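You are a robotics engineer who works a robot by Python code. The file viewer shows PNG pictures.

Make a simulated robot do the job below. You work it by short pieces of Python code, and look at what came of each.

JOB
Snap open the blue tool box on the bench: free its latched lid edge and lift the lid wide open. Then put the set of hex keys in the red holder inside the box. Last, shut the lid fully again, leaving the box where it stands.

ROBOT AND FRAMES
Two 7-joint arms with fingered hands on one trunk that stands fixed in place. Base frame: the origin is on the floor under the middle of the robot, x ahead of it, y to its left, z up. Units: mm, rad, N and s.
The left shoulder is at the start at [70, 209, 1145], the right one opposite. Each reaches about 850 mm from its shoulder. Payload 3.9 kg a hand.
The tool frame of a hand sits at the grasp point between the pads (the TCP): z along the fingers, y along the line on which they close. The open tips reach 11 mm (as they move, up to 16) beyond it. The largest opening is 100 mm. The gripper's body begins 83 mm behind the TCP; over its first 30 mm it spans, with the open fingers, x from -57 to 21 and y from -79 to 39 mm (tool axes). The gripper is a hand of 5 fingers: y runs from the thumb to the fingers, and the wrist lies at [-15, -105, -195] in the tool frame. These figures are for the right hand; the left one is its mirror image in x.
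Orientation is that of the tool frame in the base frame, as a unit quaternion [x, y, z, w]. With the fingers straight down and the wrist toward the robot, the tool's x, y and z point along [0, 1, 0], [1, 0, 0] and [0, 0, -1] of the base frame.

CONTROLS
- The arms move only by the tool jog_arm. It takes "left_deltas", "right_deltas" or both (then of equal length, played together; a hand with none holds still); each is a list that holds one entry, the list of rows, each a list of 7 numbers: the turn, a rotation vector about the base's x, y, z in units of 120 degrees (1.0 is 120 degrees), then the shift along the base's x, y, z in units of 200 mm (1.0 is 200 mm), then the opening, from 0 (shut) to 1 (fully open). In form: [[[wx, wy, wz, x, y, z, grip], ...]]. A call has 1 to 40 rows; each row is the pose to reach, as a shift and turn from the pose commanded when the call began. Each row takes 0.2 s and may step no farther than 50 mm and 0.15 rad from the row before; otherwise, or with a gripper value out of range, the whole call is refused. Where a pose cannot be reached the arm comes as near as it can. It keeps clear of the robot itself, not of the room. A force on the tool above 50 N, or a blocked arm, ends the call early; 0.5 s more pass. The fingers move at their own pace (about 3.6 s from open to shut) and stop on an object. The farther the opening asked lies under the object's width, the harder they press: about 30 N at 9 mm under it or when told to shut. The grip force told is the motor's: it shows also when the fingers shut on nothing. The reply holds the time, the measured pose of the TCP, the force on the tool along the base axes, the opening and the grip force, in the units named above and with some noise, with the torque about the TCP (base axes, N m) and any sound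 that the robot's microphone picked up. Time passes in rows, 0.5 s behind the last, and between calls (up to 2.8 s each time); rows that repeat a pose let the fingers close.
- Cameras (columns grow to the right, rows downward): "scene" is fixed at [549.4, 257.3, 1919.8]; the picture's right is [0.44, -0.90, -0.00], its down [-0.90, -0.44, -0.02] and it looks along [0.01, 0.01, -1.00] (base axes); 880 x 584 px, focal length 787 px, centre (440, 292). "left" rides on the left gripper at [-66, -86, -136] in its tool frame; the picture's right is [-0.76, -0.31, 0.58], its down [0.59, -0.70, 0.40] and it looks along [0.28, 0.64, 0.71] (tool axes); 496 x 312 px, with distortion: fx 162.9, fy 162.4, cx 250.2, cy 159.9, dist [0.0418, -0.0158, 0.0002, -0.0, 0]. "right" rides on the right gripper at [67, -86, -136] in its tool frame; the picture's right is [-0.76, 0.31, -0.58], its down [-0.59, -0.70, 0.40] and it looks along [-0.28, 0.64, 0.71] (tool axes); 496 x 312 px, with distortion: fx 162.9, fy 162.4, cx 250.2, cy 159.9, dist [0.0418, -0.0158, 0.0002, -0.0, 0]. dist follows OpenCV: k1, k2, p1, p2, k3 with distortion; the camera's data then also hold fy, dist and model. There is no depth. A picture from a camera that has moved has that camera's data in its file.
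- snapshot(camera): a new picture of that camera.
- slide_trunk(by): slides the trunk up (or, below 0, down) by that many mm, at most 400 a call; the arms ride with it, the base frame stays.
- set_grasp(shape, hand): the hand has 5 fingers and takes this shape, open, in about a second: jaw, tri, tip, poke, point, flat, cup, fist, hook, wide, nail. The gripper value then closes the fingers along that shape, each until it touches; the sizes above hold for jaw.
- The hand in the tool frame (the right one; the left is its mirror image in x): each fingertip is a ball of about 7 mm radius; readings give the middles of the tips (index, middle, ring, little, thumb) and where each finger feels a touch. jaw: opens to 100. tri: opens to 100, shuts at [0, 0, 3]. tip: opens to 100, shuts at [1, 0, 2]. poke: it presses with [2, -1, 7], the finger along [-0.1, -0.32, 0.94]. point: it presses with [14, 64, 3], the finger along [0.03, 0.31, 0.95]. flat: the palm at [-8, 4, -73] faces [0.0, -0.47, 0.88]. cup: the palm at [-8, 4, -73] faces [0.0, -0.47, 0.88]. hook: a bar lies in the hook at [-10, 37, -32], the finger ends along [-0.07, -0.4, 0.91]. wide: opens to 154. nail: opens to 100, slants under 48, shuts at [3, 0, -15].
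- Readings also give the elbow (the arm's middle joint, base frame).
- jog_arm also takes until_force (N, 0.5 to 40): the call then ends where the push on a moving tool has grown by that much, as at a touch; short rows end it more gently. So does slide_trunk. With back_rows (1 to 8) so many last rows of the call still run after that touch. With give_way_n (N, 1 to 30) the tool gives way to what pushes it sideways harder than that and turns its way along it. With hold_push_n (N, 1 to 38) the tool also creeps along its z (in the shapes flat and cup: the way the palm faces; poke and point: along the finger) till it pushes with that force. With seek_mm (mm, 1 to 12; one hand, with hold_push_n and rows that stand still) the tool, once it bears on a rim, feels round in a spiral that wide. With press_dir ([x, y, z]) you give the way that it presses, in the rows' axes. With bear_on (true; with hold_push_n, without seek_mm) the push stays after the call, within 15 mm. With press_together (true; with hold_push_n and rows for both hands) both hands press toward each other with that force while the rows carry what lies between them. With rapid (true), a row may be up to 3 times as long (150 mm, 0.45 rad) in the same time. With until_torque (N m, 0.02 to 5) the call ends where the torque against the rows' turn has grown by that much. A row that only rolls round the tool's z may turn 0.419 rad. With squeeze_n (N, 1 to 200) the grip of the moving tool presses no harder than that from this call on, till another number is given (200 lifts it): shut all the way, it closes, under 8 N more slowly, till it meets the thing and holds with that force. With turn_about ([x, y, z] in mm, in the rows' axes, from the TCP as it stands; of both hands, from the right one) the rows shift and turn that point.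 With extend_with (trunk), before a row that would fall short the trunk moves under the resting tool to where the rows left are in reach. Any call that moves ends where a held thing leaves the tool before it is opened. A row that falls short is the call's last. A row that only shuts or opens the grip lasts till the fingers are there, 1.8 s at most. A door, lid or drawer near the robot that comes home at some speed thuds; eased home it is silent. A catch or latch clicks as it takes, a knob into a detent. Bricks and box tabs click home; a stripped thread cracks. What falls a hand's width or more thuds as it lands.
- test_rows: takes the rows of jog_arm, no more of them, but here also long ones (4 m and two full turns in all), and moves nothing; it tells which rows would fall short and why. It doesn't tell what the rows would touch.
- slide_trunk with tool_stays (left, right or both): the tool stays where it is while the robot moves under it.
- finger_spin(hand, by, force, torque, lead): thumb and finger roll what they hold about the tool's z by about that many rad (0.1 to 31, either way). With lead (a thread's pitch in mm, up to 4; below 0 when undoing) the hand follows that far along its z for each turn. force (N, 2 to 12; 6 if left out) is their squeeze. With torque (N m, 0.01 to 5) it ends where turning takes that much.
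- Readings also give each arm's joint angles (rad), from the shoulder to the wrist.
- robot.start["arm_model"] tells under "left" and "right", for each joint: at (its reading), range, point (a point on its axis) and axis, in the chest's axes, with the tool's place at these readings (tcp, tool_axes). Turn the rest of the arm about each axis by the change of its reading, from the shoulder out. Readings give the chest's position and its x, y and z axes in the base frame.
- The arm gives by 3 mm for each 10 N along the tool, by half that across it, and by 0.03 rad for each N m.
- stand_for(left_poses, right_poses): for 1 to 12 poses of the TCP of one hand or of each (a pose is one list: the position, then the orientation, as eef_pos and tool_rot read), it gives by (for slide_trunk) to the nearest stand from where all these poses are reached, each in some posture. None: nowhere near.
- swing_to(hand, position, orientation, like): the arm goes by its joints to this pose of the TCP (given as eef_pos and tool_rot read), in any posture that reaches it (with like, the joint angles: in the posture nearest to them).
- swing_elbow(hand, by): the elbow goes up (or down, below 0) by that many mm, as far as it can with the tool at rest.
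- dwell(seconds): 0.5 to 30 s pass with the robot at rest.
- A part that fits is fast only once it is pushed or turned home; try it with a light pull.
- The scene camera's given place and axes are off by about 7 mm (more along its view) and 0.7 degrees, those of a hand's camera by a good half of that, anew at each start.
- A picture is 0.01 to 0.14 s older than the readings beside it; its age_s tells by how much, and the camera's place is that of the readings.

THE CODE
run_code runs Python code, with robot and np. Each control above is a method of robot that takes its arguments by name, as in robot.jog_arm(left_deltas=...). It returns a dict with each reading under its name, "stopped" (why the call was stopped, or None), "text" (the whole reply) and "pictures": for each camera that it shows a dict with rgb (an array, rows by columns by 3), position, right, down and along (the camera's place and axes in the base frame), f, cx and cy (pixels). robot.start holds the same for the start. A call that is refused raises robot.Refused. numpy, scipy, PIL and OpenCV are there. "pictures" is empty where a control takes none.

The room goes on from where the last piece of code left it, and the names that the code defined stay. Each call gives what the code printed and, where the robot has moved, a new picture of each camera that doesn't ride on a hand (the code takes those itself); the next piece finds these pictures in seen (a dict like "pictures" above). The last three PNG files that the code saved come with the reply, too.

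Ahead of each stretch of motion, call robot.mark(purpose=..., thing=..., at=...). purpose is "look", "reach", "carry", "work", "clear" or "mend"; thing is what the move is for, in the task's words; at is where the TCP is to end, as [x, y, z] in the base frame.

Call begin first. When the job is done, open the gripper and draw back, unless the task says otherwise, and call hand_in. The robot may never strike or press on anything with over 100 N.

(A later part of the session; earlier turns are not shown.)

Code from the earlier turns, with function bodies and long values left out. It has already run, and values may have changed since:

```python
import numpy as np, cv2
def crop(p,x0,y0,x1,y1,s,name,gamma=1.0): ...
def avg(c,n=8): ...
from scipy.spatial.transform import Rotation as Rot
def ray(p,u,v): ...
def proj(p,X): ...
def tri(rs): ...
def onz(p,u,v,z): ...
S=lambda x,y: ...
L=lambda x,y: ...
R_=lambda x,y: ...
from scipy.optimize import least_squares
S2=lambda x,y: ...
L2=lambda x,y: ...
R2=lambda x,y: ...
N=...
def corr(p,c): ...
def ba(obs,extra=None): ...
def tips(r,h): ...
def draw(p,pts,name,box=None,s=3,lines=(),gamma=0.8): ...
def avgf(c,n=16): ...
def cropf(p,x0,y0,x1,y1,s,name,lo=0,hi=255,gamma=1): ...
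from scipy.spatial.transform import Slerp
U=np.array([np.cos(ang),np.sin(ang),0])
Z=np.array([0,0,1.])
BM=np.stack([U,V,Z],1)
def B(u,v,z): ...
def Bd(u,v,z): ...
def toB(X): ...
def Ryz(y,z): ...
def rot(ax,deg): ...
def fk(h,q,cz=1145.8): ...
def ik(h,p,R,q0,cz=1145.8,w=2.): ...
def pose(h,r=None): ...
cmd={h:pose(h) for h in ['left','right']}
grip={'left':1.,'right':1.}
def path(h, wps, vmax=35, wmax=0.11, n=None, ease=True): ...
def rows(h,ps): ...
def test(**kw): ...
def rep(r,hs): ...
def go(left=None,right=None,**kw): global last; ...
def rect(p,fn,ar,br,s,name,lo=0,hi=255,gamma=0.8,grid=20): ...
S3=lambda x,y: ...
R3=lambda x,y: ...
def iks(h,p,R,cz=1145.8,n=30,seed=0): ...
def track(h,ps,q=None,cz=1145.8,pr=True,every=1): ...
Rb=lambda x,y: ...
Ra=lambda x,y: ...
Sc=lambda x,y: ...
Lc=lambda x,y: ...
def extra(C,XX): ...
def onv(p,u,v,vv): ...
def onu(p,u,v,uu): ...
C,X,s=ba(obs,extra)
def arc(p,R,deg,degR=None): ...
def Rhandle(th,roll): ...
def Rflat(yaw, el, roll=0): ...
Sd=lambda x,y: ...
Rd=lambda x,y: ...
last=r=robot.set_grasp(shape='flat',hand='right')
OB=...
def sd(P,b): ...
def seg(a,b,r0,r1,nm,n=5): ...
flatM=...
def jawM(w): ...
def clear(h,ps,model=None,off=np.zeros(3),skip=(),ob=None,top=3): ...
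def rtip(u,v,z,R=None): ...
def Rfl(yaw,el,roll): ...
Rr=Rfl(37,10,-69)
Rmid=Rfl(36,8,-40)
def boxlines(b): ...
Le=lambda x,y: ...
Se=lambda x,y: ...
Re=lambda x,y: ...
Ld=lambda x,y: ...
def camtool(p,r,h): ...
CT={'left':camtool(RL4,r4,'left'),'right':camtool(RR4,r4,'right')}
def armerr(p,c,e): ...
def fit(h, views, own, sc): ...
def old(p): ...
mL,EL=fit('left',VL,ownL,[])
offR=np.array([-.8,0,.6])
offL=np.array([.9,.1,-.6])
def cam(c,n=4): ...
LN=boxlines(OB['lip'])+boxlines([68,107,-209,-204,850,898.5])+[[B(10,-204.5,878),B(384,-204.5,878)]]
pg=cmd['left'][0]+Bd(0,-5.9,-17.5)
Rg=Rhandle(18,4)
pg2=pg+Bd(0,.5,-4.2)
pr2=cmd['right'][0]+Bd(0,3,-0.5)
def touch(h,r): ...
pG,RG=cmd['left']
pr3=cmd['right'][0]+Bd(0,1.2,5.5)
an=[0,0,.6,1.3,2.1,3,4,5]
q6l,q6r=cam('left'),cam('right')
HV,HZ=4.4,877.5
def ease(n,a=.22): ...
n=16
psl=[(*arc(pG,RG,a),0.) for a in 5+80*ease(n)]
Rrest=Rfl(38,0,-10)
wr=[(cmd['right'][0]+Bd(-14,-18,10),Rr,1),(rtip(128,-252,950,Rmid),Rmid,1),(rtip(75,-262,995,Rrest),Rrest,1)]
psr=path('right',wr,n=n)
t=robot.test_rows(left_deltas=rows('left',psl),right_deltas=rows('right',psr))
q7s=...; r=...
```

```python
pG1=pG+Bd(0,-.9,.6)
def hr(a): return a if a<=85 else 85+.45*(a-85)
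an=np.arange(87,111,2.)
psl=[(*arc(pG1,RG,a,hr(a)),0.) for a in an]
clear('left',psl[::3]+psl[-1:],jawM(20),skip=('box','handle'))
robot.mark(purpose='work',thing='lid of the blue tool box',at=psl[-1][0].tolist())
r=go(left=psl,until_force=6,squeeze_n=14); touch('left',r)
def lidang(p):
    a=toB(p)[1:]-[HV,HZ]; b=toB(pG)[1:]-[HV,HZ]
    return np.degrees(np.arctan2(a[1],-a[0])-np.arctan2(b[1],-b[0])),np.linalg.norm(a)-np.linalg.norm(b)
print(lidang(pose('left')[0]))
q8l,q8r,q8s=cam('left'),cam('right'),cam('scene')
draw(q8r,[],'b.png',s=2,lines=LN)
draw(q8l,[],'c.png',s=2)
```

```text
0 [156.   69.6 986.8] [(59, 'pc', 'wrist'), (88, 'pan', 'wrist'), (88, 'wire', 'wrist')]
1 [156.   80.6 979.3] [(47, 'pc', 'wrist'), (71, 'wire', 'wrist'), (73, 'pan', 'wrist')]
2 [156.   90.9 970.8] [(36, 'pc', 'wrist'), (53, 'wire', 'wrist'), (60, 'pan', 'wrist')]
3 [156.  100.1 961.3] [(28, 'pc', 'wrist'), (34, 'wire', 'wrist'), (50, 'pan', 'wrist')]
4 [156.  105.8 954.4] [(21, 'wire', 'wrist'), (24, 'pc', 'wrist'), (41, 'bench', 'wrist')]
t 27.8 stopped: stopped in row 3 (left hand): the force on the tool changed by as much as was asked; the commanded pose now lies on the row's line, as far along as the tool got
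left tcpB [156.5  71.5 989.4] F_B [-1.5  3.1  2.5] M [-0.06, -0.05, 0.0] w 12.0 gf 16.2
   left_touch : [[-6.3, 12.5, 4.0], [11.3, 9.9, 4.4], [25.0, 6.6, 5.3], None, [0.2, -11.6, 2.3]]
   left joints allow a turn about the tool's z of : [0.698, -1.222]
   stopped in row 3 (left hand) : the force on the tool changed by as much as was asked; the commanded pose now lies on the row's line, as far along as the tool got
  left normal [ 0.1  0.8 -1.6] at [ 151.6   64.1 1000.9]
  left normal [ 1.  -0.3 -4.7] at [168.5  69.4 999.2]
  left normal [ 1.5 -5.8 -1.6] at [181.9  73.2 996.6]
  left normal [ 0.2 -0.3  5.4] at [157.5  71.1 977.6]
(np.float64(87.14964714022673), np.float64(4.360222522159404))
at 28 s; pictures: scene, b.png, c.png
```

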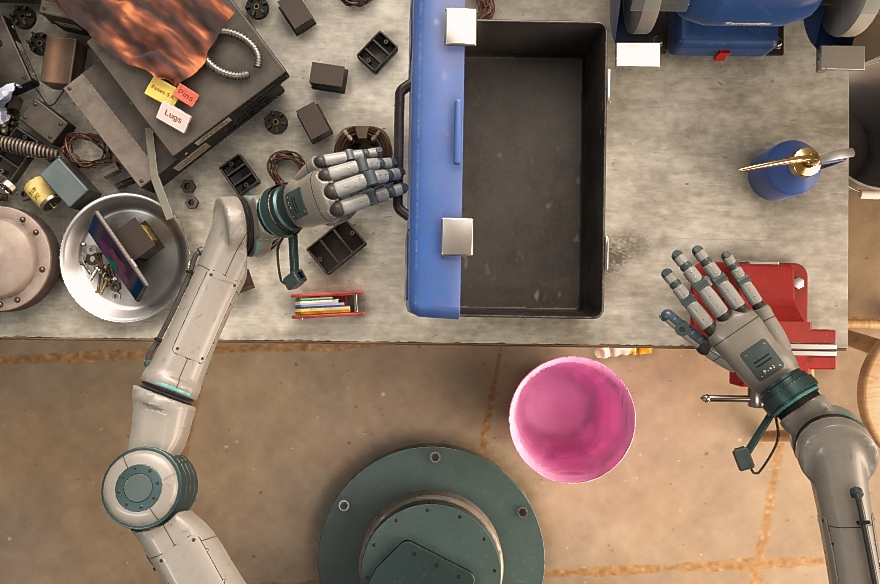

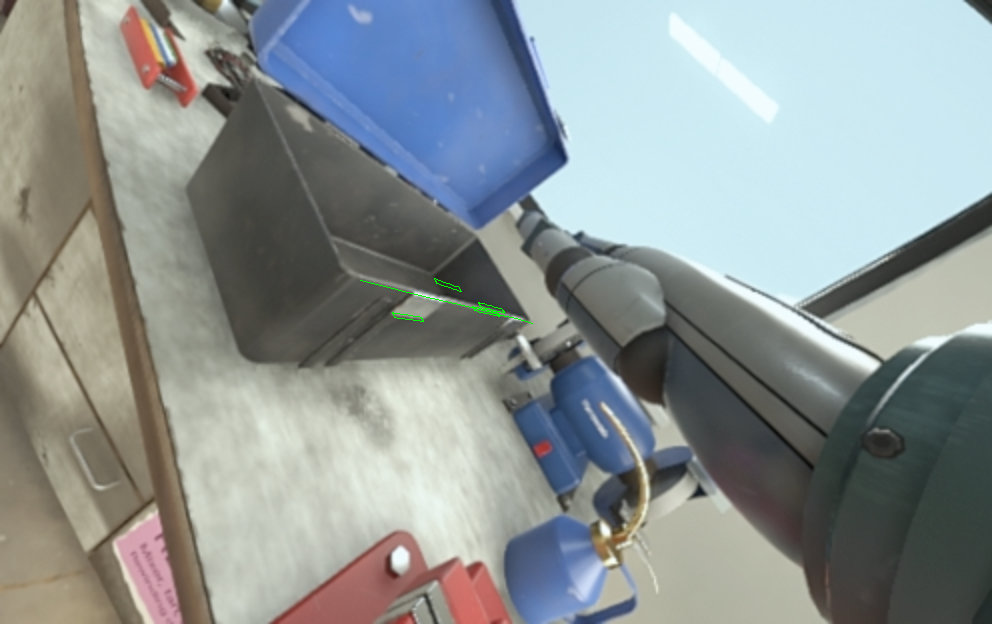

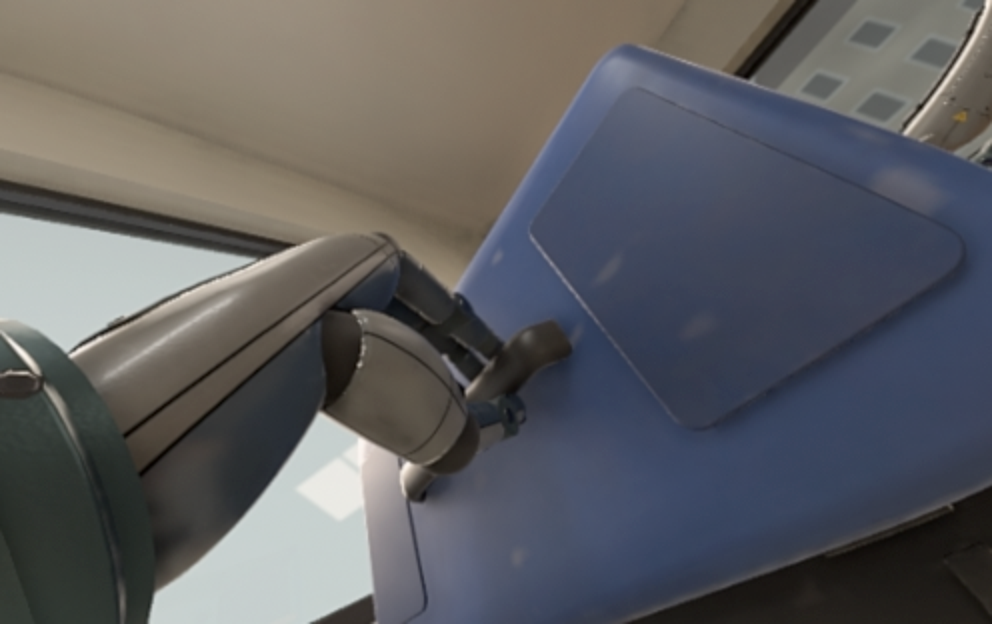

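```python
pc,Rc=cmd['left']; a0=lidang(pc)[0]
print('hand turn',np.degrees((Rc*RG.inv()).as_rotvec()@BM))
an=np.arange(2,23,2.)
psl=[(*arc(pc,Rc,a,.45*a),0.) for a in an]
clear('left',psl[-1:],jawM(20),skip=('box','handle'))
robot.mark(purpose='work',thing='lid of the blue tool box',at=psl[-1][0].tolist())
r=go(left=psl,until_force=8); touch('left',r)
print(lidang(pose('left')[0]))
q8l,q8r,q8s=cam('left'),cam('right'),cam('scene')
draw(q8r,[],'b.png',s=2,lines=LN)
draw(q8l,[],'c.png',s=2)
```

```text
hand turn [-86.   -0.3  -0.6]
0 [156.5 108.6 956.1] [(22, 'wire', 'wrist'), (23, 'pc', 'wrist'), (42, 'bench', 'wrist')]
t 30.8 stopped: stopped in row 11 (left hand): the force on the tool changed by as much as was asked; the commanded pose now lies on the row's line, as far along as the tool got
left tcpB [155.9 105.8 963.5] F_B [-0.7 -0.   3.6] M [0.0, 0.05, 0.0] w 13.3 gf 14.5
   left_touch : [[-5.9, 11.9, 3.2], [10.2, 10.2, 6.1], None, None, [0.2, -11.2, 5.5]]
   left joints allow a turn about the tool's z of : [0.524, -4.189]
   stopped in row 11 (left hand) : the force on the tool changed by as much as was asked; the commanded pose now lies on the row's line, as far along as the tool got
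  left normal [-0.2  0.9 -3.3] at [151.2 101.2 975.5]
  left normal [-0.1 -1.2 -5.1] at [167.4 103.4 973.9]
  left normal [ 0.4 -2.4  4.4] at [157.9 100.3 952.5]
(np.float64(105.86859005479498), np.float64(6.783227028172462))
at 31 s; pictures: scene, b.png, c.png
```

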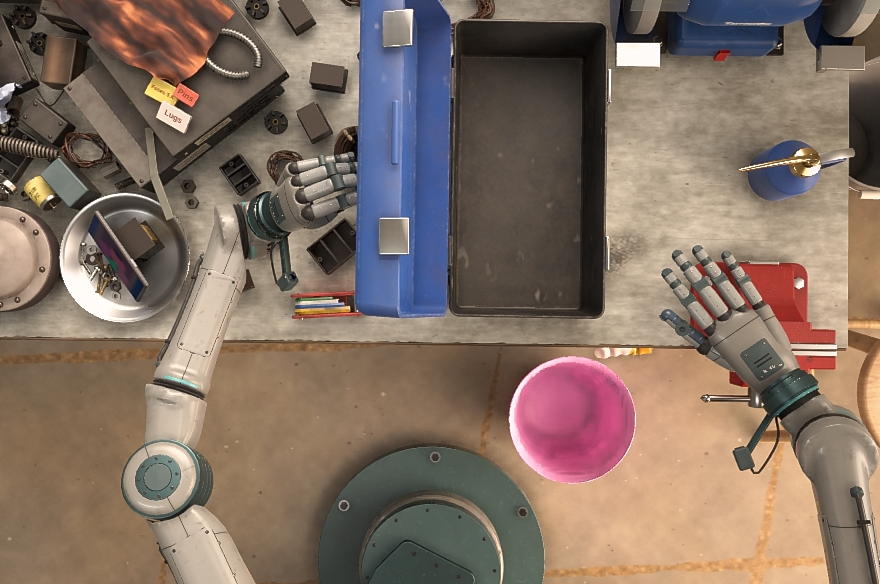

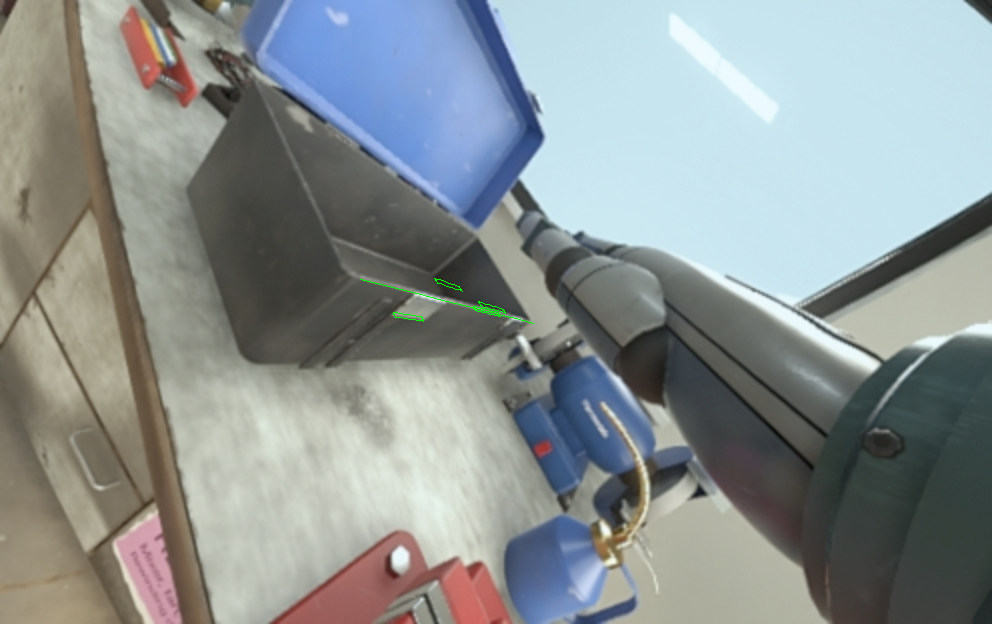

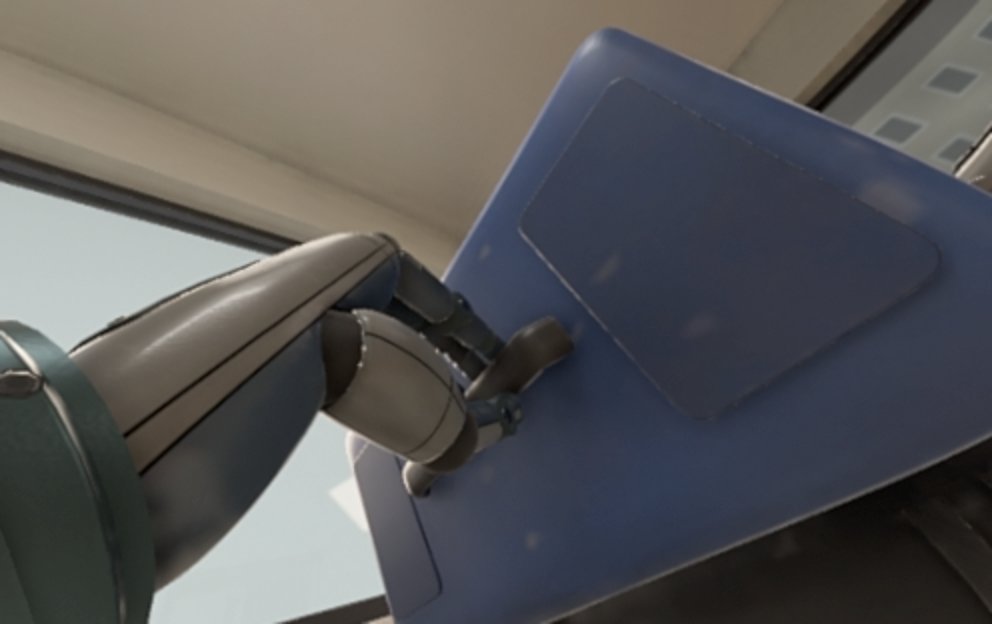

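```python
pOpen,ROpen=pose('left'); tipsOpen=last['left_fingertips']
def lidsd(deg):
    def f(W):
        a=np.radians(deg); dv=W[:,1]-HV; dz=W[:,2]-HZ
        Wl=np.stack([W[:,0],HV+dv*np.cos(a)-dz*np.sin(a),HZ+dv*np.sin(a)+dz*np.cos(a)],1)
        return np.minimum(sd(Wl,[0,394,-210,4,868,935]),sd(Wl,OB['handle']))
    return f
OB2={k:v for k,v in OB.items() if k not in('box','handle','lip','latch')}
OB2.update(lid=lidsd(105),wn=[0,5,-204,2,755,878],wl=[0,394,-4,4,755,878],wr=[0,394,-208,-198,755,878],keys=[-12,33,125,232,755,781])
# keys from the scene picture
kc=[toB(onz(q7s,*S2(*N[k][0]),B(0,0,778)[2])) for k in ('kFL','kFR','kNL','kNR')]; print(np.array(kc),np.mean(kc,0))
d=(kc[0]+kc[2]-kc[1]-kc[3]); kyaw=np.degrees(np.arctan2(-d[0],d[1])); print(kyaw)
Rk=rot(Z,kyaw)*Ryz(U,-Z); pk=B(10.4,178,770)
sl=Slerp([0,1],Rot.concatenate([ROpen,Rk]))
wl=[(pOpen+Bd(-8,30,3),sl(.03),.45),(B(85,178,935),sl(.5),.53),(B(15,179,850),sl(.95),.53),(B(10.4,178,812),Rk,.53)]
grip['left']=.36
psl=[(pOpen,ROpen,.36)]+path('left',wl)
clear('left',psl[::2],ob=OB2)
def armclear(h,ps,q=None,every=2):
    out=track(h,ps,q=q,cz=1026,pr=False)
    for i,(q,e) in enumerate(out):
        if i%every and i<len(out)-1: continue
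        pts=fk(h,q,1026)[2]; W=toB(np.linspace(pts[3],pts[5],15))
        print(i,np.round(q,2).tolist(),round(e,1),'elb',toB(pts[3]),sorted([(round(((b(W) if callable(b) else sd(W,b))-45).min()),k) for k,b in OB2.items()])[:2])
    return out[-1][0]
qk=armclear('left',psl,every=4)
t=test(left=psl)
```

```text
[[ 21.8 232.6 778. ]
 [ 29.7 127.9 778. ]
 [ -8.7 230.2 778. ]
 [ -1.  124.8 778. ]] [ 10.4 178.9 778. ]
4.233777136925821
0 [155.9 105.8 963.5] [(0, 'lid', 'idx'), (26, 'pc', 'wrist'), (31, 'wire', 'wrist')]
1 [153.2 118.7 964.9] [(9, 'lid', 'thumb'), (33, 'pc', 'wrist'), (34, 'pan', 'wrist')]
2 [143.6 139.2 966.4] [(18, 'pan', 'wrist'), (29, 'lid', 'idx'), (46, 'wire', 'wrist')]
3 [128.3 151.  964.1] [(21, 'pan', 'wrist'), (37, 'lid', 'idx'), (69, 'wire', 'wrist')]
4 [114.8 160.8 958.3] [(40, 'lid', 'idx'), (40, 'pan', 'wrist'), (110, 'wire', 'wrist')]
5 [103.4 168.2 950.1] [(42, 'lid', 'idx'), (70, 'pan', 'wrist'), (135, 'pc', 'thumb')]
6 [ 92.  174.5 940.5] [(46, 'lid', 'idx'), (108, 'pan', 'wrist'), (129, 'blk', 'thumb')]
7 [ 78.3 180.5 930.2] [(56, 'lid', 'idx'), (120, 'keys', 'thumb'), (122, 'blk', 'thumb')]
8 [ 61.3 183.1 917.8] [(67, 'lid', 'idx'), (110, 'keys', 'thumb'), (116, 'blk', 'thumb')]
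9 [ 43.3 182.7 901.3] [(77, 'lid', 'idx'), (98, 'keys', 'thumb'), (111, 'blk', 'thumb')]
10 [ 26.9 180.8 879. ] [(81, 'keys', 'thumb'), (81, 'lid', 'idx'), (93, 'blk', 'mid')]
11 [ 16.  179.2 853.4] [(59, 'keys', 'thumb'), (65, 'blk', 'mid'), (69, 'lid', 'cam')]
12 [ 11.6 178.3 824.6] [(32, 'keys', 'mid'), (36, 'blk', 'mid'), (56, 'bench', 'mid')]
13 [ 10.4 178.  812. ] [(19, 'keys', 'mid'), (25, 'blk', 'mid'), (43, 'bench', 'mid')]
0 [1.05, 1.11, 1.8, 0.93, 1.28, -1.63, -1.7] 0.0 elb [-205.4  346.3  960.1] [(28, 'pc'), (33, 'wire')]
4 [1.03, 1.28, 1.78, 1.11, 1.28, -1.52, -1.75] 0.0 elb [-231.2  384.3  979.3] [(20, 'pan'), (48, 'wire')]
8 [1.02, 1.64, 1.76, 1.59, 1.21, -1.01, -2.0] 0.0 elb [-300.4  442.2 1030.5] [(42, 'pan'), (112, 'wire')]
12 [1.0, 1.89, 1.85, 1.93, 1.16, -0.38, -2.21] 0.0 elb [-357.6  462.1 1071.9] [(110, 'pan'), (174, 'bench')]
16 [1.17, 1.97, 1.86, 2.15, 0.96, 0.33, -2.28] 0.0 elb [-384.5  468.5 1071.8] [(163, 'lid'), (181, 'pan')]
20 [1.07, 1.88, 2.06, 2.24, 0.78, 0.99, -2.31] 0.0 elb [-356.2  461.6 1072.8] [(117, 'lid'), (231, 'pan')]
24 [0.97, 1.71, 2.1, 2.2, 0.6, 1.36, -2.33] 0.0 elb [-313.6  448.  1051.2] [(85, 'lid'), (207, 'keys')]
26 [0.95, 1.69, 2.09, 2.19, 0.57, 1.38, -2.32] 0.0 elb [-307.7  445.5 1046.6] [(82, 'lid'), (196, 'keys')]
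every row is in reach
left fingertips at the last pose, as now bent (base frame): [[493.0, 399.0, 802.0], [484.0, 414.0, 801.0], [470.0, 424.0, 807.0], [463.0, 438.0, 818.0], [462.0, 390.0, 803.0]]
at 31 s; pictures: scene
```

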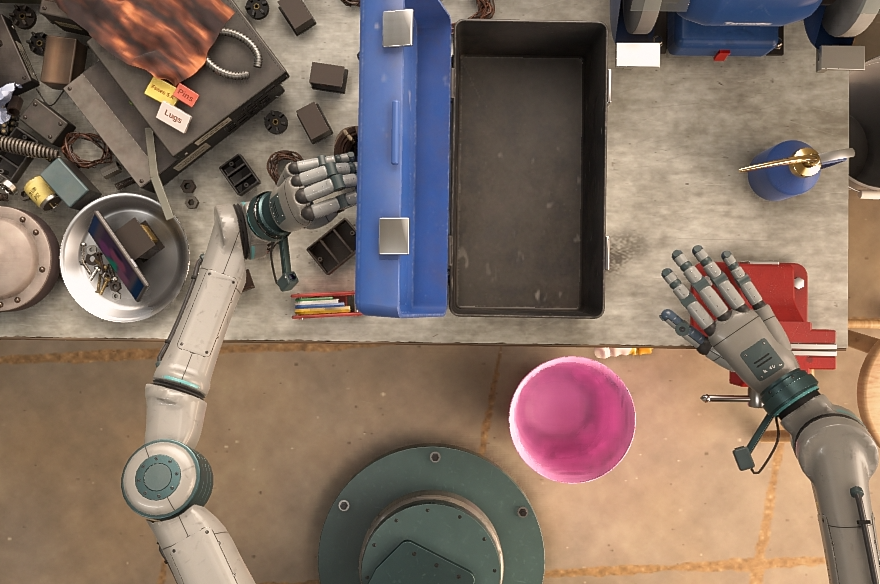

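```python
wl=[(pOpen+Bd(-8,27,5),sl(.07),.45),(B(85,176,935),sl(.5),.53),(B(15,179,850),sl(.95),.53),(B(10.4,178,808),Rk,.53)]
psl=[(pOpen,ROpen,.36)]+path('left',wl,wmax=.135)
robot.mark(purpose='reach',thing='set of hex keys in the red holder',at=psl[-1][0].tolist())
r=go(left=psl); cmd['left']=pose('left')
print(r['left_joint angles'],toB(r['left_elbow']),r['chest position']); print(toB(tips(r,'left'))); print(np.degrees((pose('left')[1]*Rk.inv()).as_rotvec()@BM))
q9l,q9r,q9s=cam('left'),cam('right'),cam('scene')
KL=[[B(*kc[i]) for i in (0,1,3,2,0)]]
draw(q9r,tips(r,'left'),'b.png',s=2,lines=LN+KL)
draw(q9l,tips(r,'left'),'c.png',box=(130,40,430,312),s=5,lines=KL)
```

```text
t 36.5 stopped: None
left tcpB [  8.8 176.4 805.6] F_B [ 0.1 -0.8 -1.1] M [0.0, 0.04, 0.02] w 51.4 gf 0.1
   left joints allow a turn about the tool's z of : [0.524, -5.411]
[1.203, 1.669, 1.836, 2.192, 0.534, 1.405, -2.332] [-309.2  442.9 1036.6] [0.1, 0.1, 1024.9]
[[ 42.4 173.1 801.3]
 [ 40.9 189.8 802. ]
 [ 40.8 206.  806.2]
 [ 40.3 221.2 818. ]
 [-25.3 173.9 801.8]]
[ 0.1 -0.2  0.2]
at 36 s; pictures: scene, b.png, c.png
```

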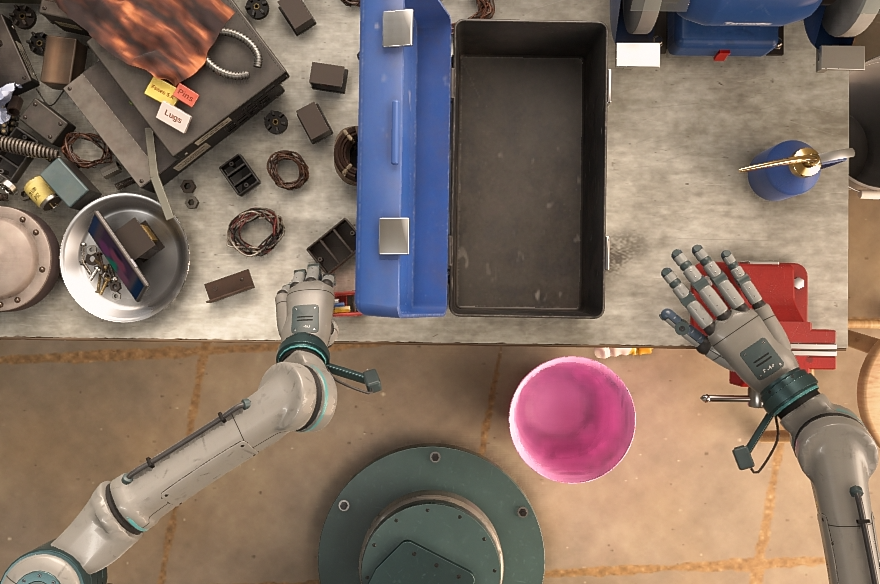

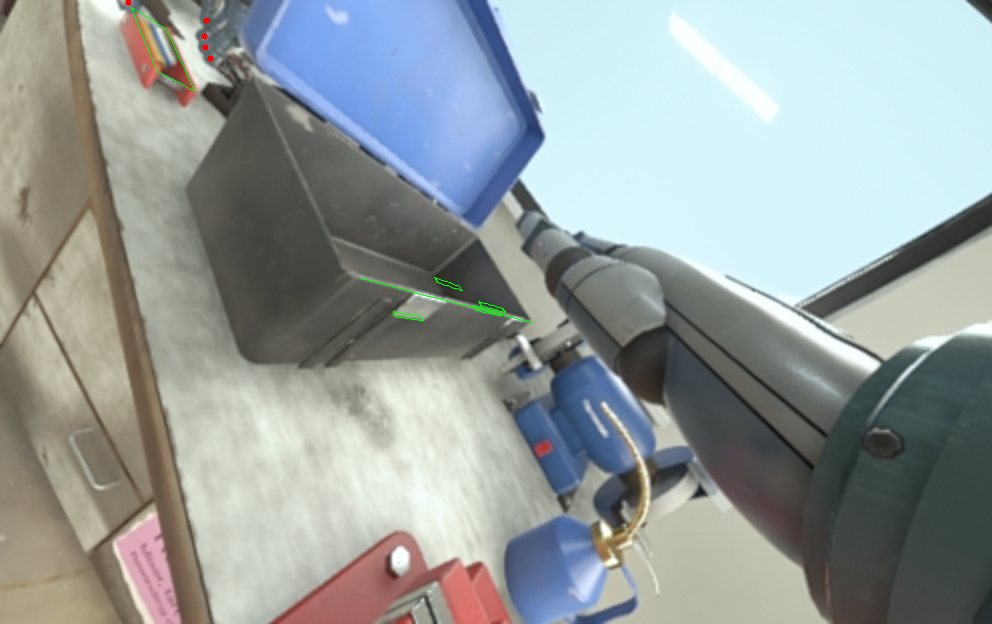

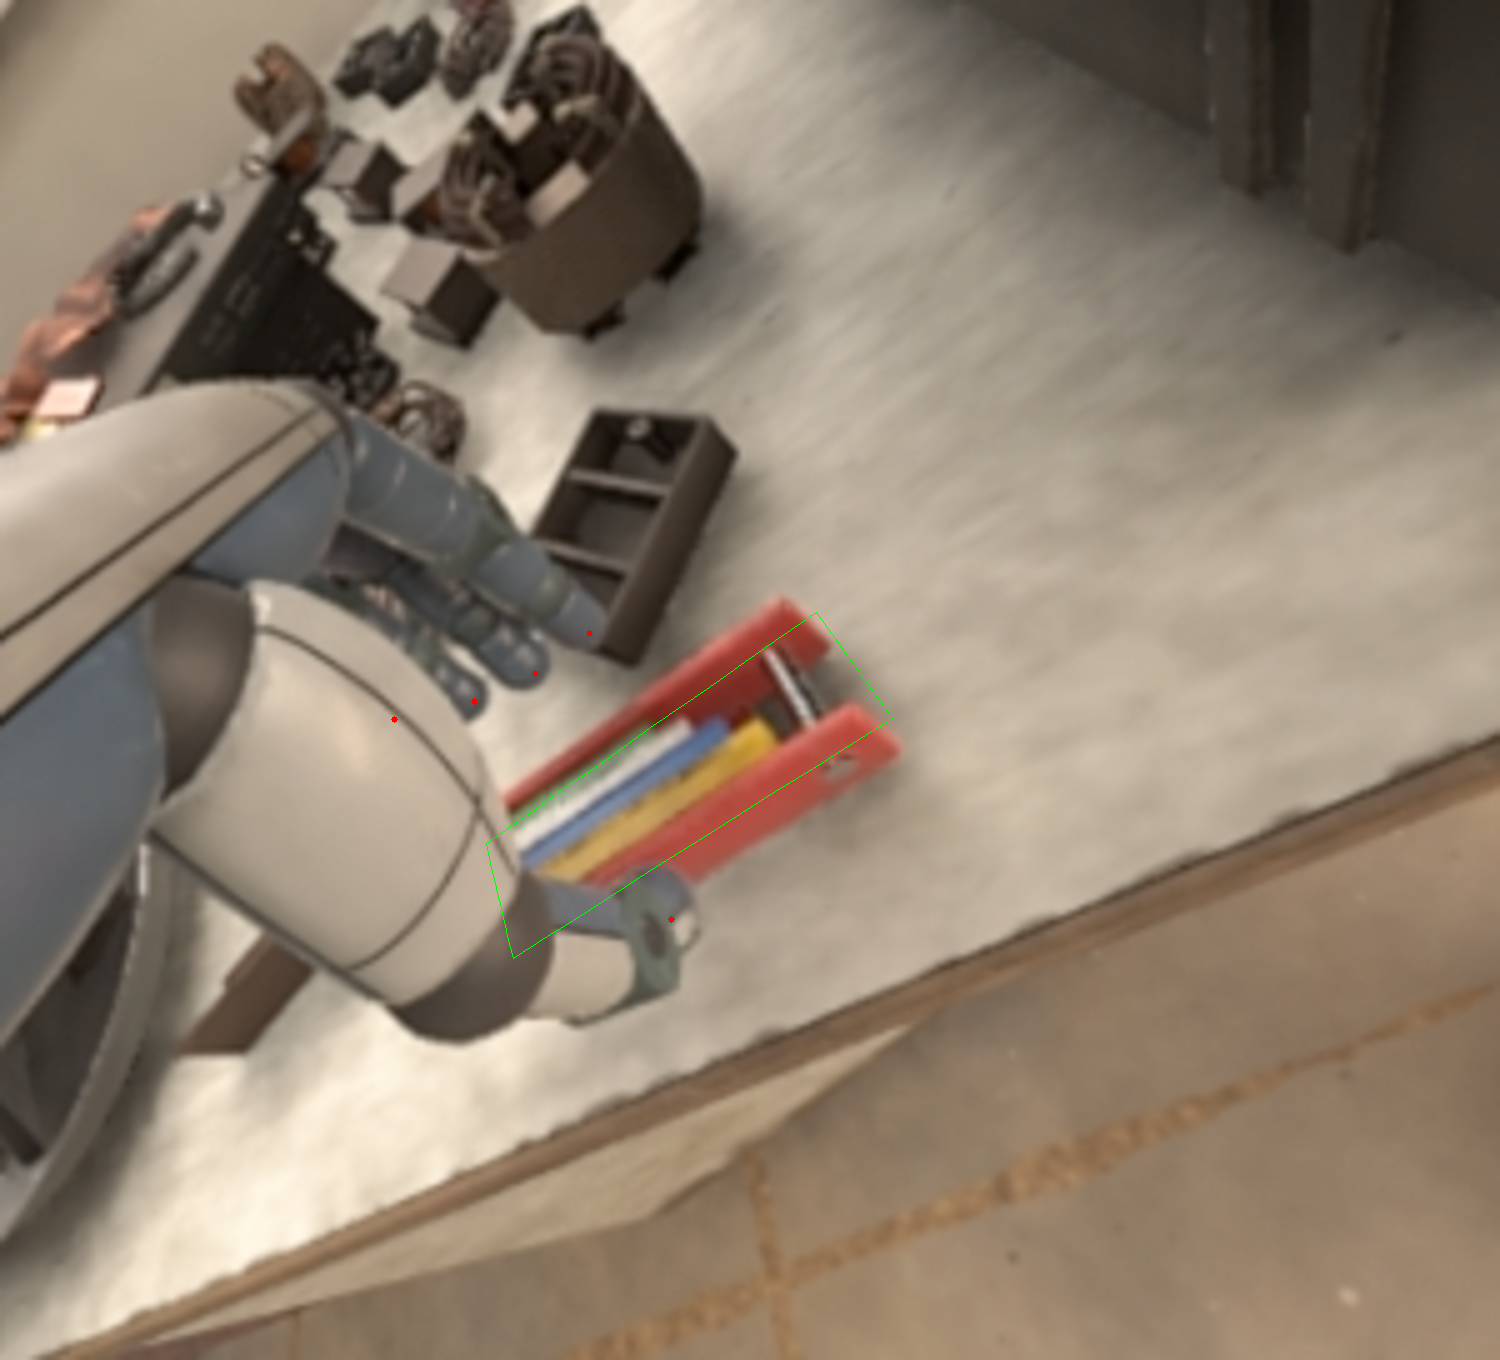

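```python
Lf=lambda x,y:(x/5+130,y/5+40)
pts=[(B(29.7,127.9,779),Lf(785,598)),(B(-1,124.8,779),Lf(861,705)),(X['dot'],Lf(1395,336)),(X['bk1'],Lf(595,410)),
 (onz(q7s,*S2(1243,563),B(0,0,773)[2]),Lf(709,414)),(onz(q7s,*S2(568,824),B(0,0,768)[2]),None)]
pts=[p for p in pts if p[1]]
c=pose('left')[0]; se=np.array([4,4,4,.005,.005,.005])
f=lambda x:np.r_[x,(proj(armerr(q9l,c,x*se),np.array([p[0] for p in pts]))-np.array([p[1] for p in pts])).ravel()/.7]
s=least_squares(f,np.zeros(6)); print(s.x*se*[1,1,1,1e3,1e3,1e3],s.fun[6:])
qq=armerr(q9l,c,s.x*se); ct=corr(CT['left'],mL)
A=np.stack([qq[k] for k in('right','down','along')],1)@np.stack([ct[k] for k in('right','down','along')],1).T
print('tcp by picture',toB(qq['position']-A@ct['position']),'by reading',toB(c))
print('keys bottom',onu(qq,*Lf(897,760),-3),onu(qq,*Lf(705,882),-8))
draw(qq,[],'c.png',box=(130,40,430,312),s=4,lines=KL)
print([toB(onz(q9s,u,v,B(0,0,759)[2])) for u,v in [(461,57),(582,59),(579,309),(458,307)]])
print([toB(onz(q9s,u,v,B(0,0,878)[2])) for u,v in [(455,19),(607,22),(604,319),(451,316)]])
```

```text
[-1.8 -2.9 -6.5  1.2 -2.5  4.5] [ 1.2  0.7  0.3  0.7 -1.  -0.8 -1.2 -0.6  1.   0.1]
tcp by picture [  9.2 174.5 801. ] by reading [  8.8 176.4 805.6]
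keys bottom [ -3.  128.1 751.8] [ -8.  182.  751.5]
[array([382.2,  -7.9, 759. ]), array([ 382.6, -187.7,  759. ]), array([  11.4, -189.5,  759. ]), array([ 10.8, -10.7, 759. ])]
[array([395.5,   3.1, 878. ]), array([ 395.2, -199.7,  878. ]), array([  -0.9, -202.3,  878. ]), array([ -0.9,   0.7, 878. ])]
at 36 s; pictures: c.png
```

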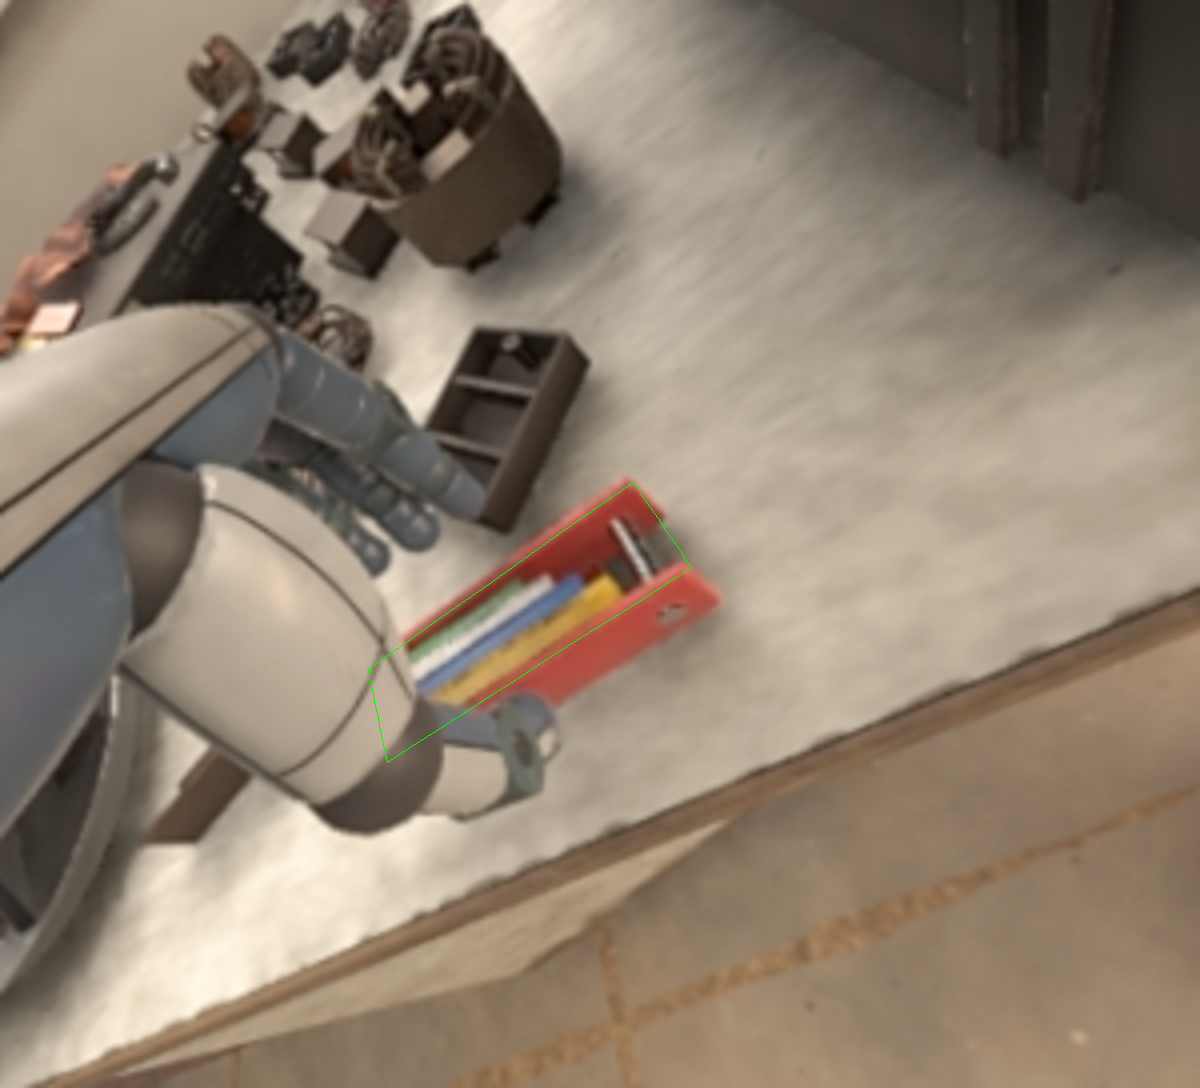

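```python
pk=cmd['left'][0]+Bd(1.3,3,-31.5); Rk2=cmd['left'][1]
psl=path('left',[(pk,Rk2,.50)],n=4)+[(pk,Rk2,0.)]*2
robot.mark(purpose='reach',thing='set of hex keys in the red holder',at=pk.tolist())
r=go(left=psl,squeeze_n=25); touch('left',r); print(toB(tips(r,'left')))
zgrasp=toB(pose('left')[0])[2]
q10l=cam('left'); draw(q10l,[],'c.png',box=(130,40,430,312),s=4)
keysM=jawM(36)+[('keys',np.array([x,y,4.]),13) for x in (-42,-20,0,20,42) for y in (-6,6)]
Rp=Ryz(U,-Z)
OB3={k:v for k,v in OB2.items() if k!='keys'}
wl=[(pk+Bd(-3,0,25),Rk2,0),(B(-55,135,860),Rk2,0),(B(-78,45,912),Rp,0),(B(-62,-55,928),Rp,0),(B(10,-102,930),Rp,0),(B(85,-104,915),Rp,0),(B(115,-104,860),Rp,0),(B(118,-104,800),Rp,0)]
psl=path('left',wl,vmax=38)
clear('left',psl,keysM,ob=OB3); armclear('left',psl)
t=test(left=psl)
```

```text
t 39.6 stopped: None
left tcpB [ 13.4 178.7 772.9] F_B [-0.1  1.1  0.3] M [0.03, -0.02, 0.0] w 27.5 gf 25.0
   left_mean force : [-0.29, 0.27, 0.12]
   left_touch : [[-7.8, 17.6, 4.2], [9.8, 15.3, 4.1], [26.8, 14.7, -0.8], [41.7, 14.2, -7.9], [-1.9, -19.3, 3.5]]
   right_mean force : [-0.26, -0.04, 0.29]
   left joints allow a turn about the tool's z of : [0.524, -5.411]
  left normal [-4.  -1.2 -0.3] at [ 31.5 172.3 768.7]
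  left normal [-6.4 -1.4  0.2] at [ 27.9 189.7 768.9]
  left normal [-5.4 -0.1  0.8] at [ 25.9 206.5 773.8]
  left normal [-3.3 -0.4 -3. ] at [ 24.3 221.3 780.9]
  left normal [ 3.1  1.1 -1.6] at [ -5.7 175.3 769.3]
[[ 35.6 173.5 769.1]
 [ 34.3 191.1 768.7]
 [ 31.3 206.7 773. ]
 [ 27.5 221.8 783.9]
 [ -8.8 174.3 770.9]]
0 [  9.9 179.5 777.7] [(6, 'bench', 'keys'), (13, 'blk', 'idx'), (41, 'wire', 'lit')]
1 [  8.9 179.5 788.5] [(16, 'bench', 'keys'), (18, 'blk', 'idx'), (48, 'wire', 'lit')]
2 [  5.8 179.2 803.4] [(27, 'blk', 'mid'), (31, 'bench', 'keys'), (57, 'wire', 'ring')]
3 [ -6.6 174.  820.3] [(48, 'bench', 'keys'), (48, 'blk', 'mid'), (73, 'lid', 'keys')]
4 [-31.  159.5 839. ] [(55, 'lid', 'keys'), (67, 'bench', 'keys'), (78, 'blk', 'mid')]
5 [-53.7 137.4 858.1] [(45, 'lid', 'keys'), (86, 'bench', 'keys'), (89, 'wl', 'keys')]
6 [-64.1 111.5 877.6] [(31, 'lid', 'idx'), (73, 'wl', 'keys'), (75, 'wn', 'keys')]
7 [-71.7  81.7 896.4] [(22, 'lid', 'idx'), (62, 'wl', 'keys'), (63, 'wn', 'keys')]
8 [-77.1  50.9 910.2] [(28, 'lid', 'idx'), (64, 'wl', 'keys'), (64, 'wn', 'keys')]
9 [-80.   17.2 918.1] [(30, 'lid', 'mid'), (59, 'wl', 'idx'), (59, 'wn', 'idx')]
10 [-77.  -21.3 924.2] [(28, 'lid', 'lit'), (58, 'wl', 'mid'), (58, 'wn', 'mid')]
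11 [-65.2 -51.5 927.7] [(26, 'lid', 'lit'), (52, 'wn', 'mid'), (58, 'wl', 'ring')]
12 [-41.9 -70.8 929. ] [(34, 'lid', 'lit'), (40, 'wn', 'mid'), (51, 'wl', 'keys')]
13 [-10.9 -90.8 929.8] [(35, 'wn', 'keys'), (42, 'lid', 'keys'), (53, 'wl', 'keys')]
14 [  20.2 -105.4  929.6] [(35, 'wn', 'keys'), (55, 'lid', 'keys'), (56, 'wr', 'keys')]
15 [  57.3 -106.3  924. ] [(43, 'wn', 'thumb'), (52, 'wr', 'keys'), (55, 'lid', 'keys')]
16 [  87.2 -104.   913.7] [(48, 'wr', 'keys'), (50, 'lid', 'keys'), (53, 'wl', 'keys')]
17 [ 107.5 -104.   885.7] [(39, 'wr', 'keys'), (44, 'lid', 'keys'), (45, 'wl', 'keys')]
18 [ 115.5 -104.   854.6] [(39, 'wr', 'keys'), (45, 'wl', 'keys'), (48, 'lid', 'lit')]
19 [ 117.1 -104.   831.5] [(39, 'wr', 'keys'), (45, 'wl', 'keys'), (46, 'lid', 'lit')]
20 [ 117.8 -104.   814.2] [(39, 'wr', 'keys'), (42, 'bench', 'keys'), (45, 'lid', 'lit')]
21 [ 118.  -104.   803.6] [(32, 'bench', 'keys'), (39, 'wr', 'keys'), (44, 'lid', 'lit')]
22 [ 118. -104.  800.] [(28, 'bench', 'keys'), (39, 'wr', 'keys'), (43, 'lid', 'lit')]
0 [1.17, 1.66, 1.77, 2.18, 0.49, 1.33, -2.26] 0.0 elb [-305.2  444.6 1034.7] [(89, 'lid'), (164, 'keys')]
2 [1.21, 1.68, 1.82, 2.21, 0.53, 1.39, -2.32] 0.0 elb [-310.8  447.4 1038.6] [(88, 'lid'), (189, 'keys')]
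4 [1.25, 1.72, 1.89, 2.35, 0.53, 1.56, -2.34] 0.0 elb [-319.1  451.  1043.6] [(104, 'lid'), (218, 'wl')]
6 [1.31, 1.58, 1.98, 2.43, 0.47, 1.85, -2.38] 0.0 elb [-287.5  434.8 1036. ] [(126, 'lid'), (238, 'wl')]
8 [1.43, 1.34, 1.98, 2.38, 0.38, 2.11, -2.47] 0.0 elb [-231.9  391.5 1029. ] [(139, 'lid'), (242, 'pan')]
10 [1.55, 1.04, 1.88, 2.23, 0.25, 2.28, -2.47] 0.0 elb [-180.3  321.5 1036.2] [(137, 'lid'), (220, 'pan')]
12 [1.57, 0.85, 1.84, 2.0, 0.21, 2.25, -2.49] 0.0 elb [-159.7  271.2 1039.1] [(107, 'lid'), (225, 'wl')]
14 [1.56, 0.7, 1.85, 1.71, 0.22, 2.13, -2.55] 0.0 elb [-150.1  229.2 1035.4] [(67, 'lid'), (196, 'wl')]
16 [1.5, 0.64, 1.88, 1.46, 0.24, 1.95, -2.62] 0.0 elb [-148.   211.1 1023. ] [(26, 'lid'), (166, 'wl')]
18 [1.39, 0.61, 1.9, 1.35, 0.23, 1.78, -2.57] 0.0 elb [-149.7  203.5  993.7] [(6, 'lid'), (114, 'wl')]
20 [1.31, 0.6, 1.9, 1.34, 0.21, 1.71, -2.51] 0.0 elb [-152.8  203.8  974.6] [(2, 'lid'), (81, 'wl')]
22 [1.28, 0.6, 1.9, 1.34, 0.21, 1.68, -2.49] 0.0 elb [-154.2  203.8  968.1] [(0, 'lid'), (69, 'wn')]
every row is in reach
left fingertips at the last pose, as now bent (base frame): [[720.0, 196.0, 793.0], [712.0, 212.0, 793.0], [704.0, 226.0, 797.0], [695.0, 238.0, 808.0], [678.0, 181.0, 794.0]]
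at 40 s; pictures: scene, c.png
```

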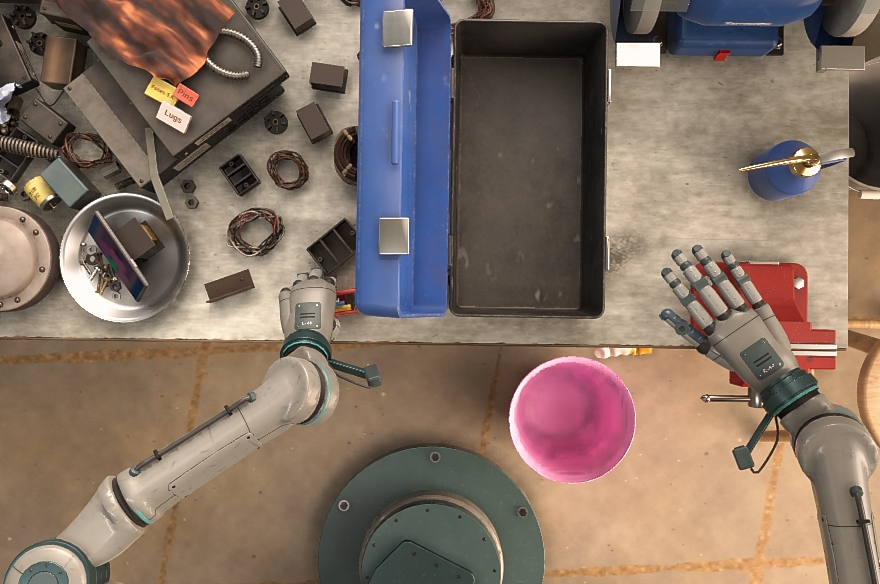

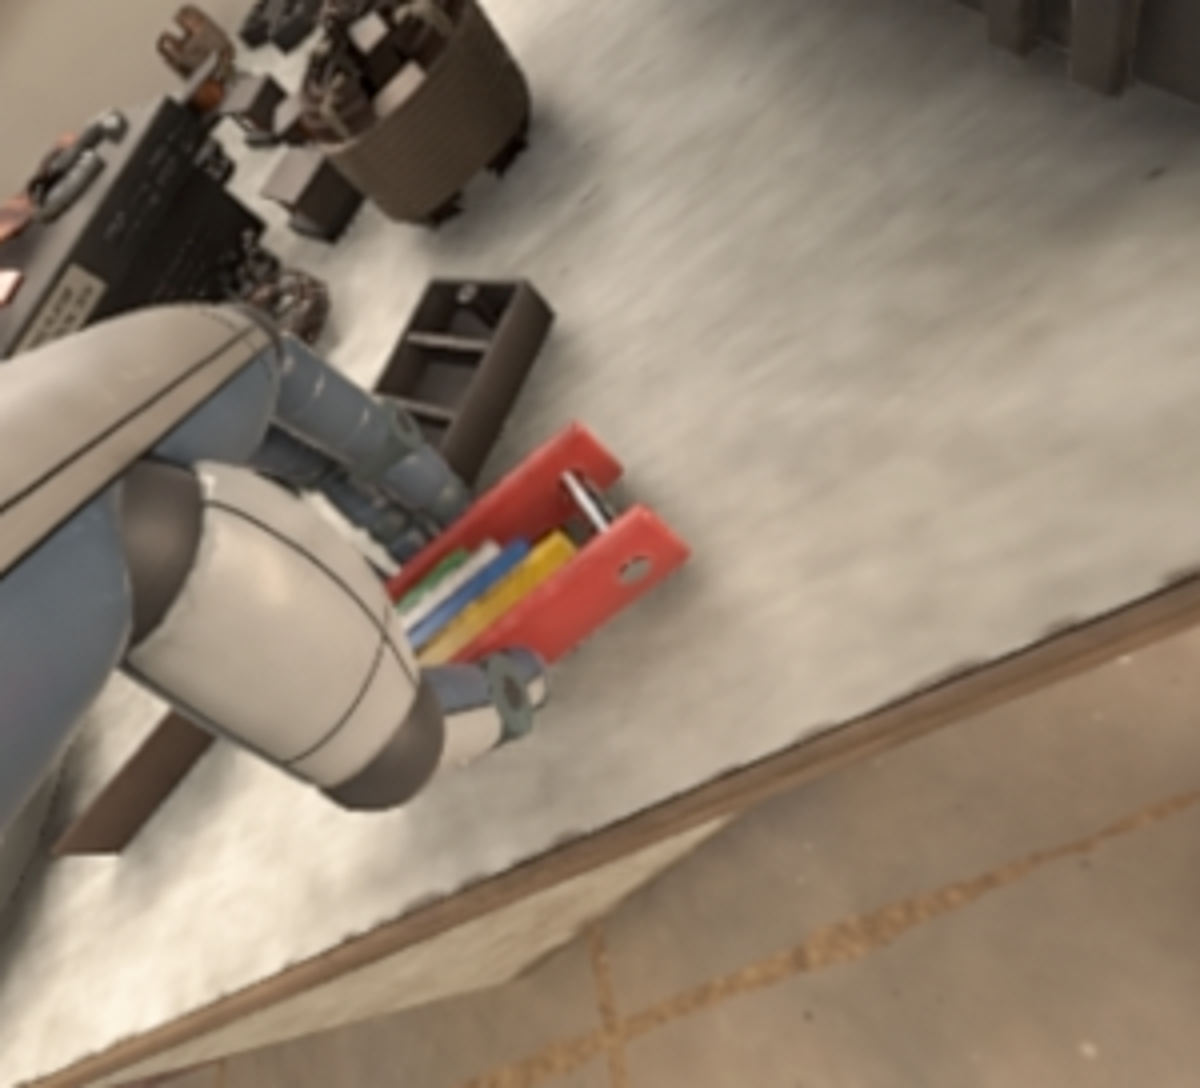

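```python
cmd['left']=pose('left'); pk=cmd['left'][0]; Rk2=cmd['left'][1]
Rp=rot(Z,7)*Rk2
wl=[(pk+Bd(-3,0,25),Rk2,0),(B(-58,135,860),Rk2,0),(B(-80,45,912),Rk2,0),(B(-62,-55,926),rot(Z,2)*Rk2,0),(B(10,-106,928),rot(Z,5)*Rk2,0),(B(72,-112,912),Rp,0),(B(97,-112,860),Rp,0),(B(99,-112,792),Rp,0)]
psl=path('left',wl,vmax=37)
pe=[(B(99,-112,775),Rp,0)]
clear('left',psl[5:9]+psl[12:]+pe,keysM,ob=OB3); armclear('left',psl+pe,every=3)
clear('left',[(B(99,-112,775),Rp,.5)],ob=OB3,top=4)
t=robot.test_rows(left_deltas=rows('left',psl+pe)); print(t['text'])
```

```text
0 [-54.4 140.7 855.4] [(48, 'lid', 'keys'), (83, 'bench', 'keys'), (92, 'wl', 'keys')]
1 [-65.6 115.8 874.7] [(36, 'lid', 'idx'), (77, 'wl', 'keys'), (79, 'wn', 'keys')]
2 [-73.3  86.4 894.1] [(24, 'lid', 'idx'), (64, 'wl', 'keys'), (65, 'wn', 'keys')]
3 [-78.6  55.5 908.8] [(29, 'lid', 'idx'), (62, 'wl', 'keys'), (62, 'wn', 'keys')]
4 [-47.2 -68.5 926.8] [(30, 'lid', 'lit'), (41, 'wn', 'mid'), (55, 'wl', 'keys')]
5 [-18.1 -89.8 927.7] [(33, 'wn', 'keys'), (43, 'lid', 'keys'), (53, 'wl', 'keys')]
6 [  12.3 -107.   928. ] [(33, 'wn', 'keys'), (54, 'wr', 'keys'), (56, 'lid', 'keys')]
7 [  48.2 -112.3  921.8] [(37, 'wn', 'keys'), (46, 'wr', 'keys'), (60, 'lid', 'keys')]
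8 [  76.1 -112.1  908.5] [(38, 'wr', 'keys'), (47, 'wn', 'thumb'), (56, 'lid', 'keys')]
9 [  93.5 -112.1  877. ] [(31, 'wr', 'keys'), (51, 'wn', 'thumb'), (52, 'lid', 'keys')]
10 [  97.7 -112.   846.7] [(31, 'wr', 'keys'), (44, 'wn', 'thumb'), (48, 'lid', 'lit')]
11 [  98.6 -112.   823.3] [(31, 'wr', 'keys'), (38, 'wn', 'thenar'), (49, 'lid', 'lit')]
12 [  98.9 -112.   806.1] [(31, 'wr', 'keys'), (33, 'wn', 'thenar'), (34, 'bench', 'keys')]
13 [  99.  -112.   795.6] [(23, 'bench', 'keys'), (30, 'wn', 'thenar'), (31, 'wr', 'keys')]
14 [  99. -112.  792.] [(20, 'bench', 'keys'), (28, 'wn', 'ring'), (31, 'wr', 'keys')]
15 [  99. -112.  775.] [(3, 'bench', 'keys'), (13, 'wn', 'ring'), (20, 'wr', 'cam')]
0 [1.17, 1.65, 1.77, 2.16, 0.49, 1.32, -2.26] 0.0 elb [-302.6  443.3 1033.5] [(87, 'lid'), (162, 'keys')]
3 [1.23, 1.7, 1.84, 2.25, 0.54, 1.45, -2.34] 0.0 elb [-314.   448.8 1040.6] [(90, 'lid'), (203, 'wl')]
6 [1.31, 1.6, 1.98, 2.44, 0.47, 1.85, -2.36] 0.0 elb [-291.2  437.  1036.9] [(127, 'lid'), (238, 'wl')]
9 [1.51, 1.18, 1.91, 2.33, 0.25, 2.3, -2.45] 0.0 elb [-203.   357.8 1032.4] [(145, 'lid'), (226, 'pan')]
12 [1.61, 0.82, 1.79, 2.0, 0.14, 2.38, -2.44] 0.0 elb [-157.4  262.4 1045.5] [(110, 'lid'), (225, 'wl')]
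15 [1.57, 0.6, 1.8, 1.53, 0.12, 2.2, -2.49] 0.0 elb [-147.2  198.8 1038. ] [(56, 'lid'), (182, 'wl')]
18 [1.41, 0.55, 1.85, 1.35, 0.11, 1.96, -2.42] 0.0 elb [-148.9  185.6  995.7] [(27, 'lid'), (113, 'wn')]
21 [1.31, 0.54, 1.85, 1.34, 0.08, 1.87, -2.34] 0.0 elb [-153.2  185.8  970.2] [(22, 'lid'), (67, 'wn')]
23 [1.27, 0.53, 1.85, 1.33, 0.07, 1.83, -2.31] 0.0 elb [-155.5  185.2  960.4] [(21, 'lid'), (47, 'wn')]
0 [  99. -112.  775.] [(6, 'bench', 'mid'), (13, 'wn', 'ring'), (20, 'wr', 'cam'), (48, 'wl', 'lit')]
every row is in reach
left fingertips at the last pose, as now bent (base frame): [[702.0, 184.0, 769.0], [691.0, 198.0, 769.0], [680.0, 210.0, 773.0], [670.0, 221.0, 784.0], [664.0, 161.0, 770.0]]
at 40 s; pictures: scene
```

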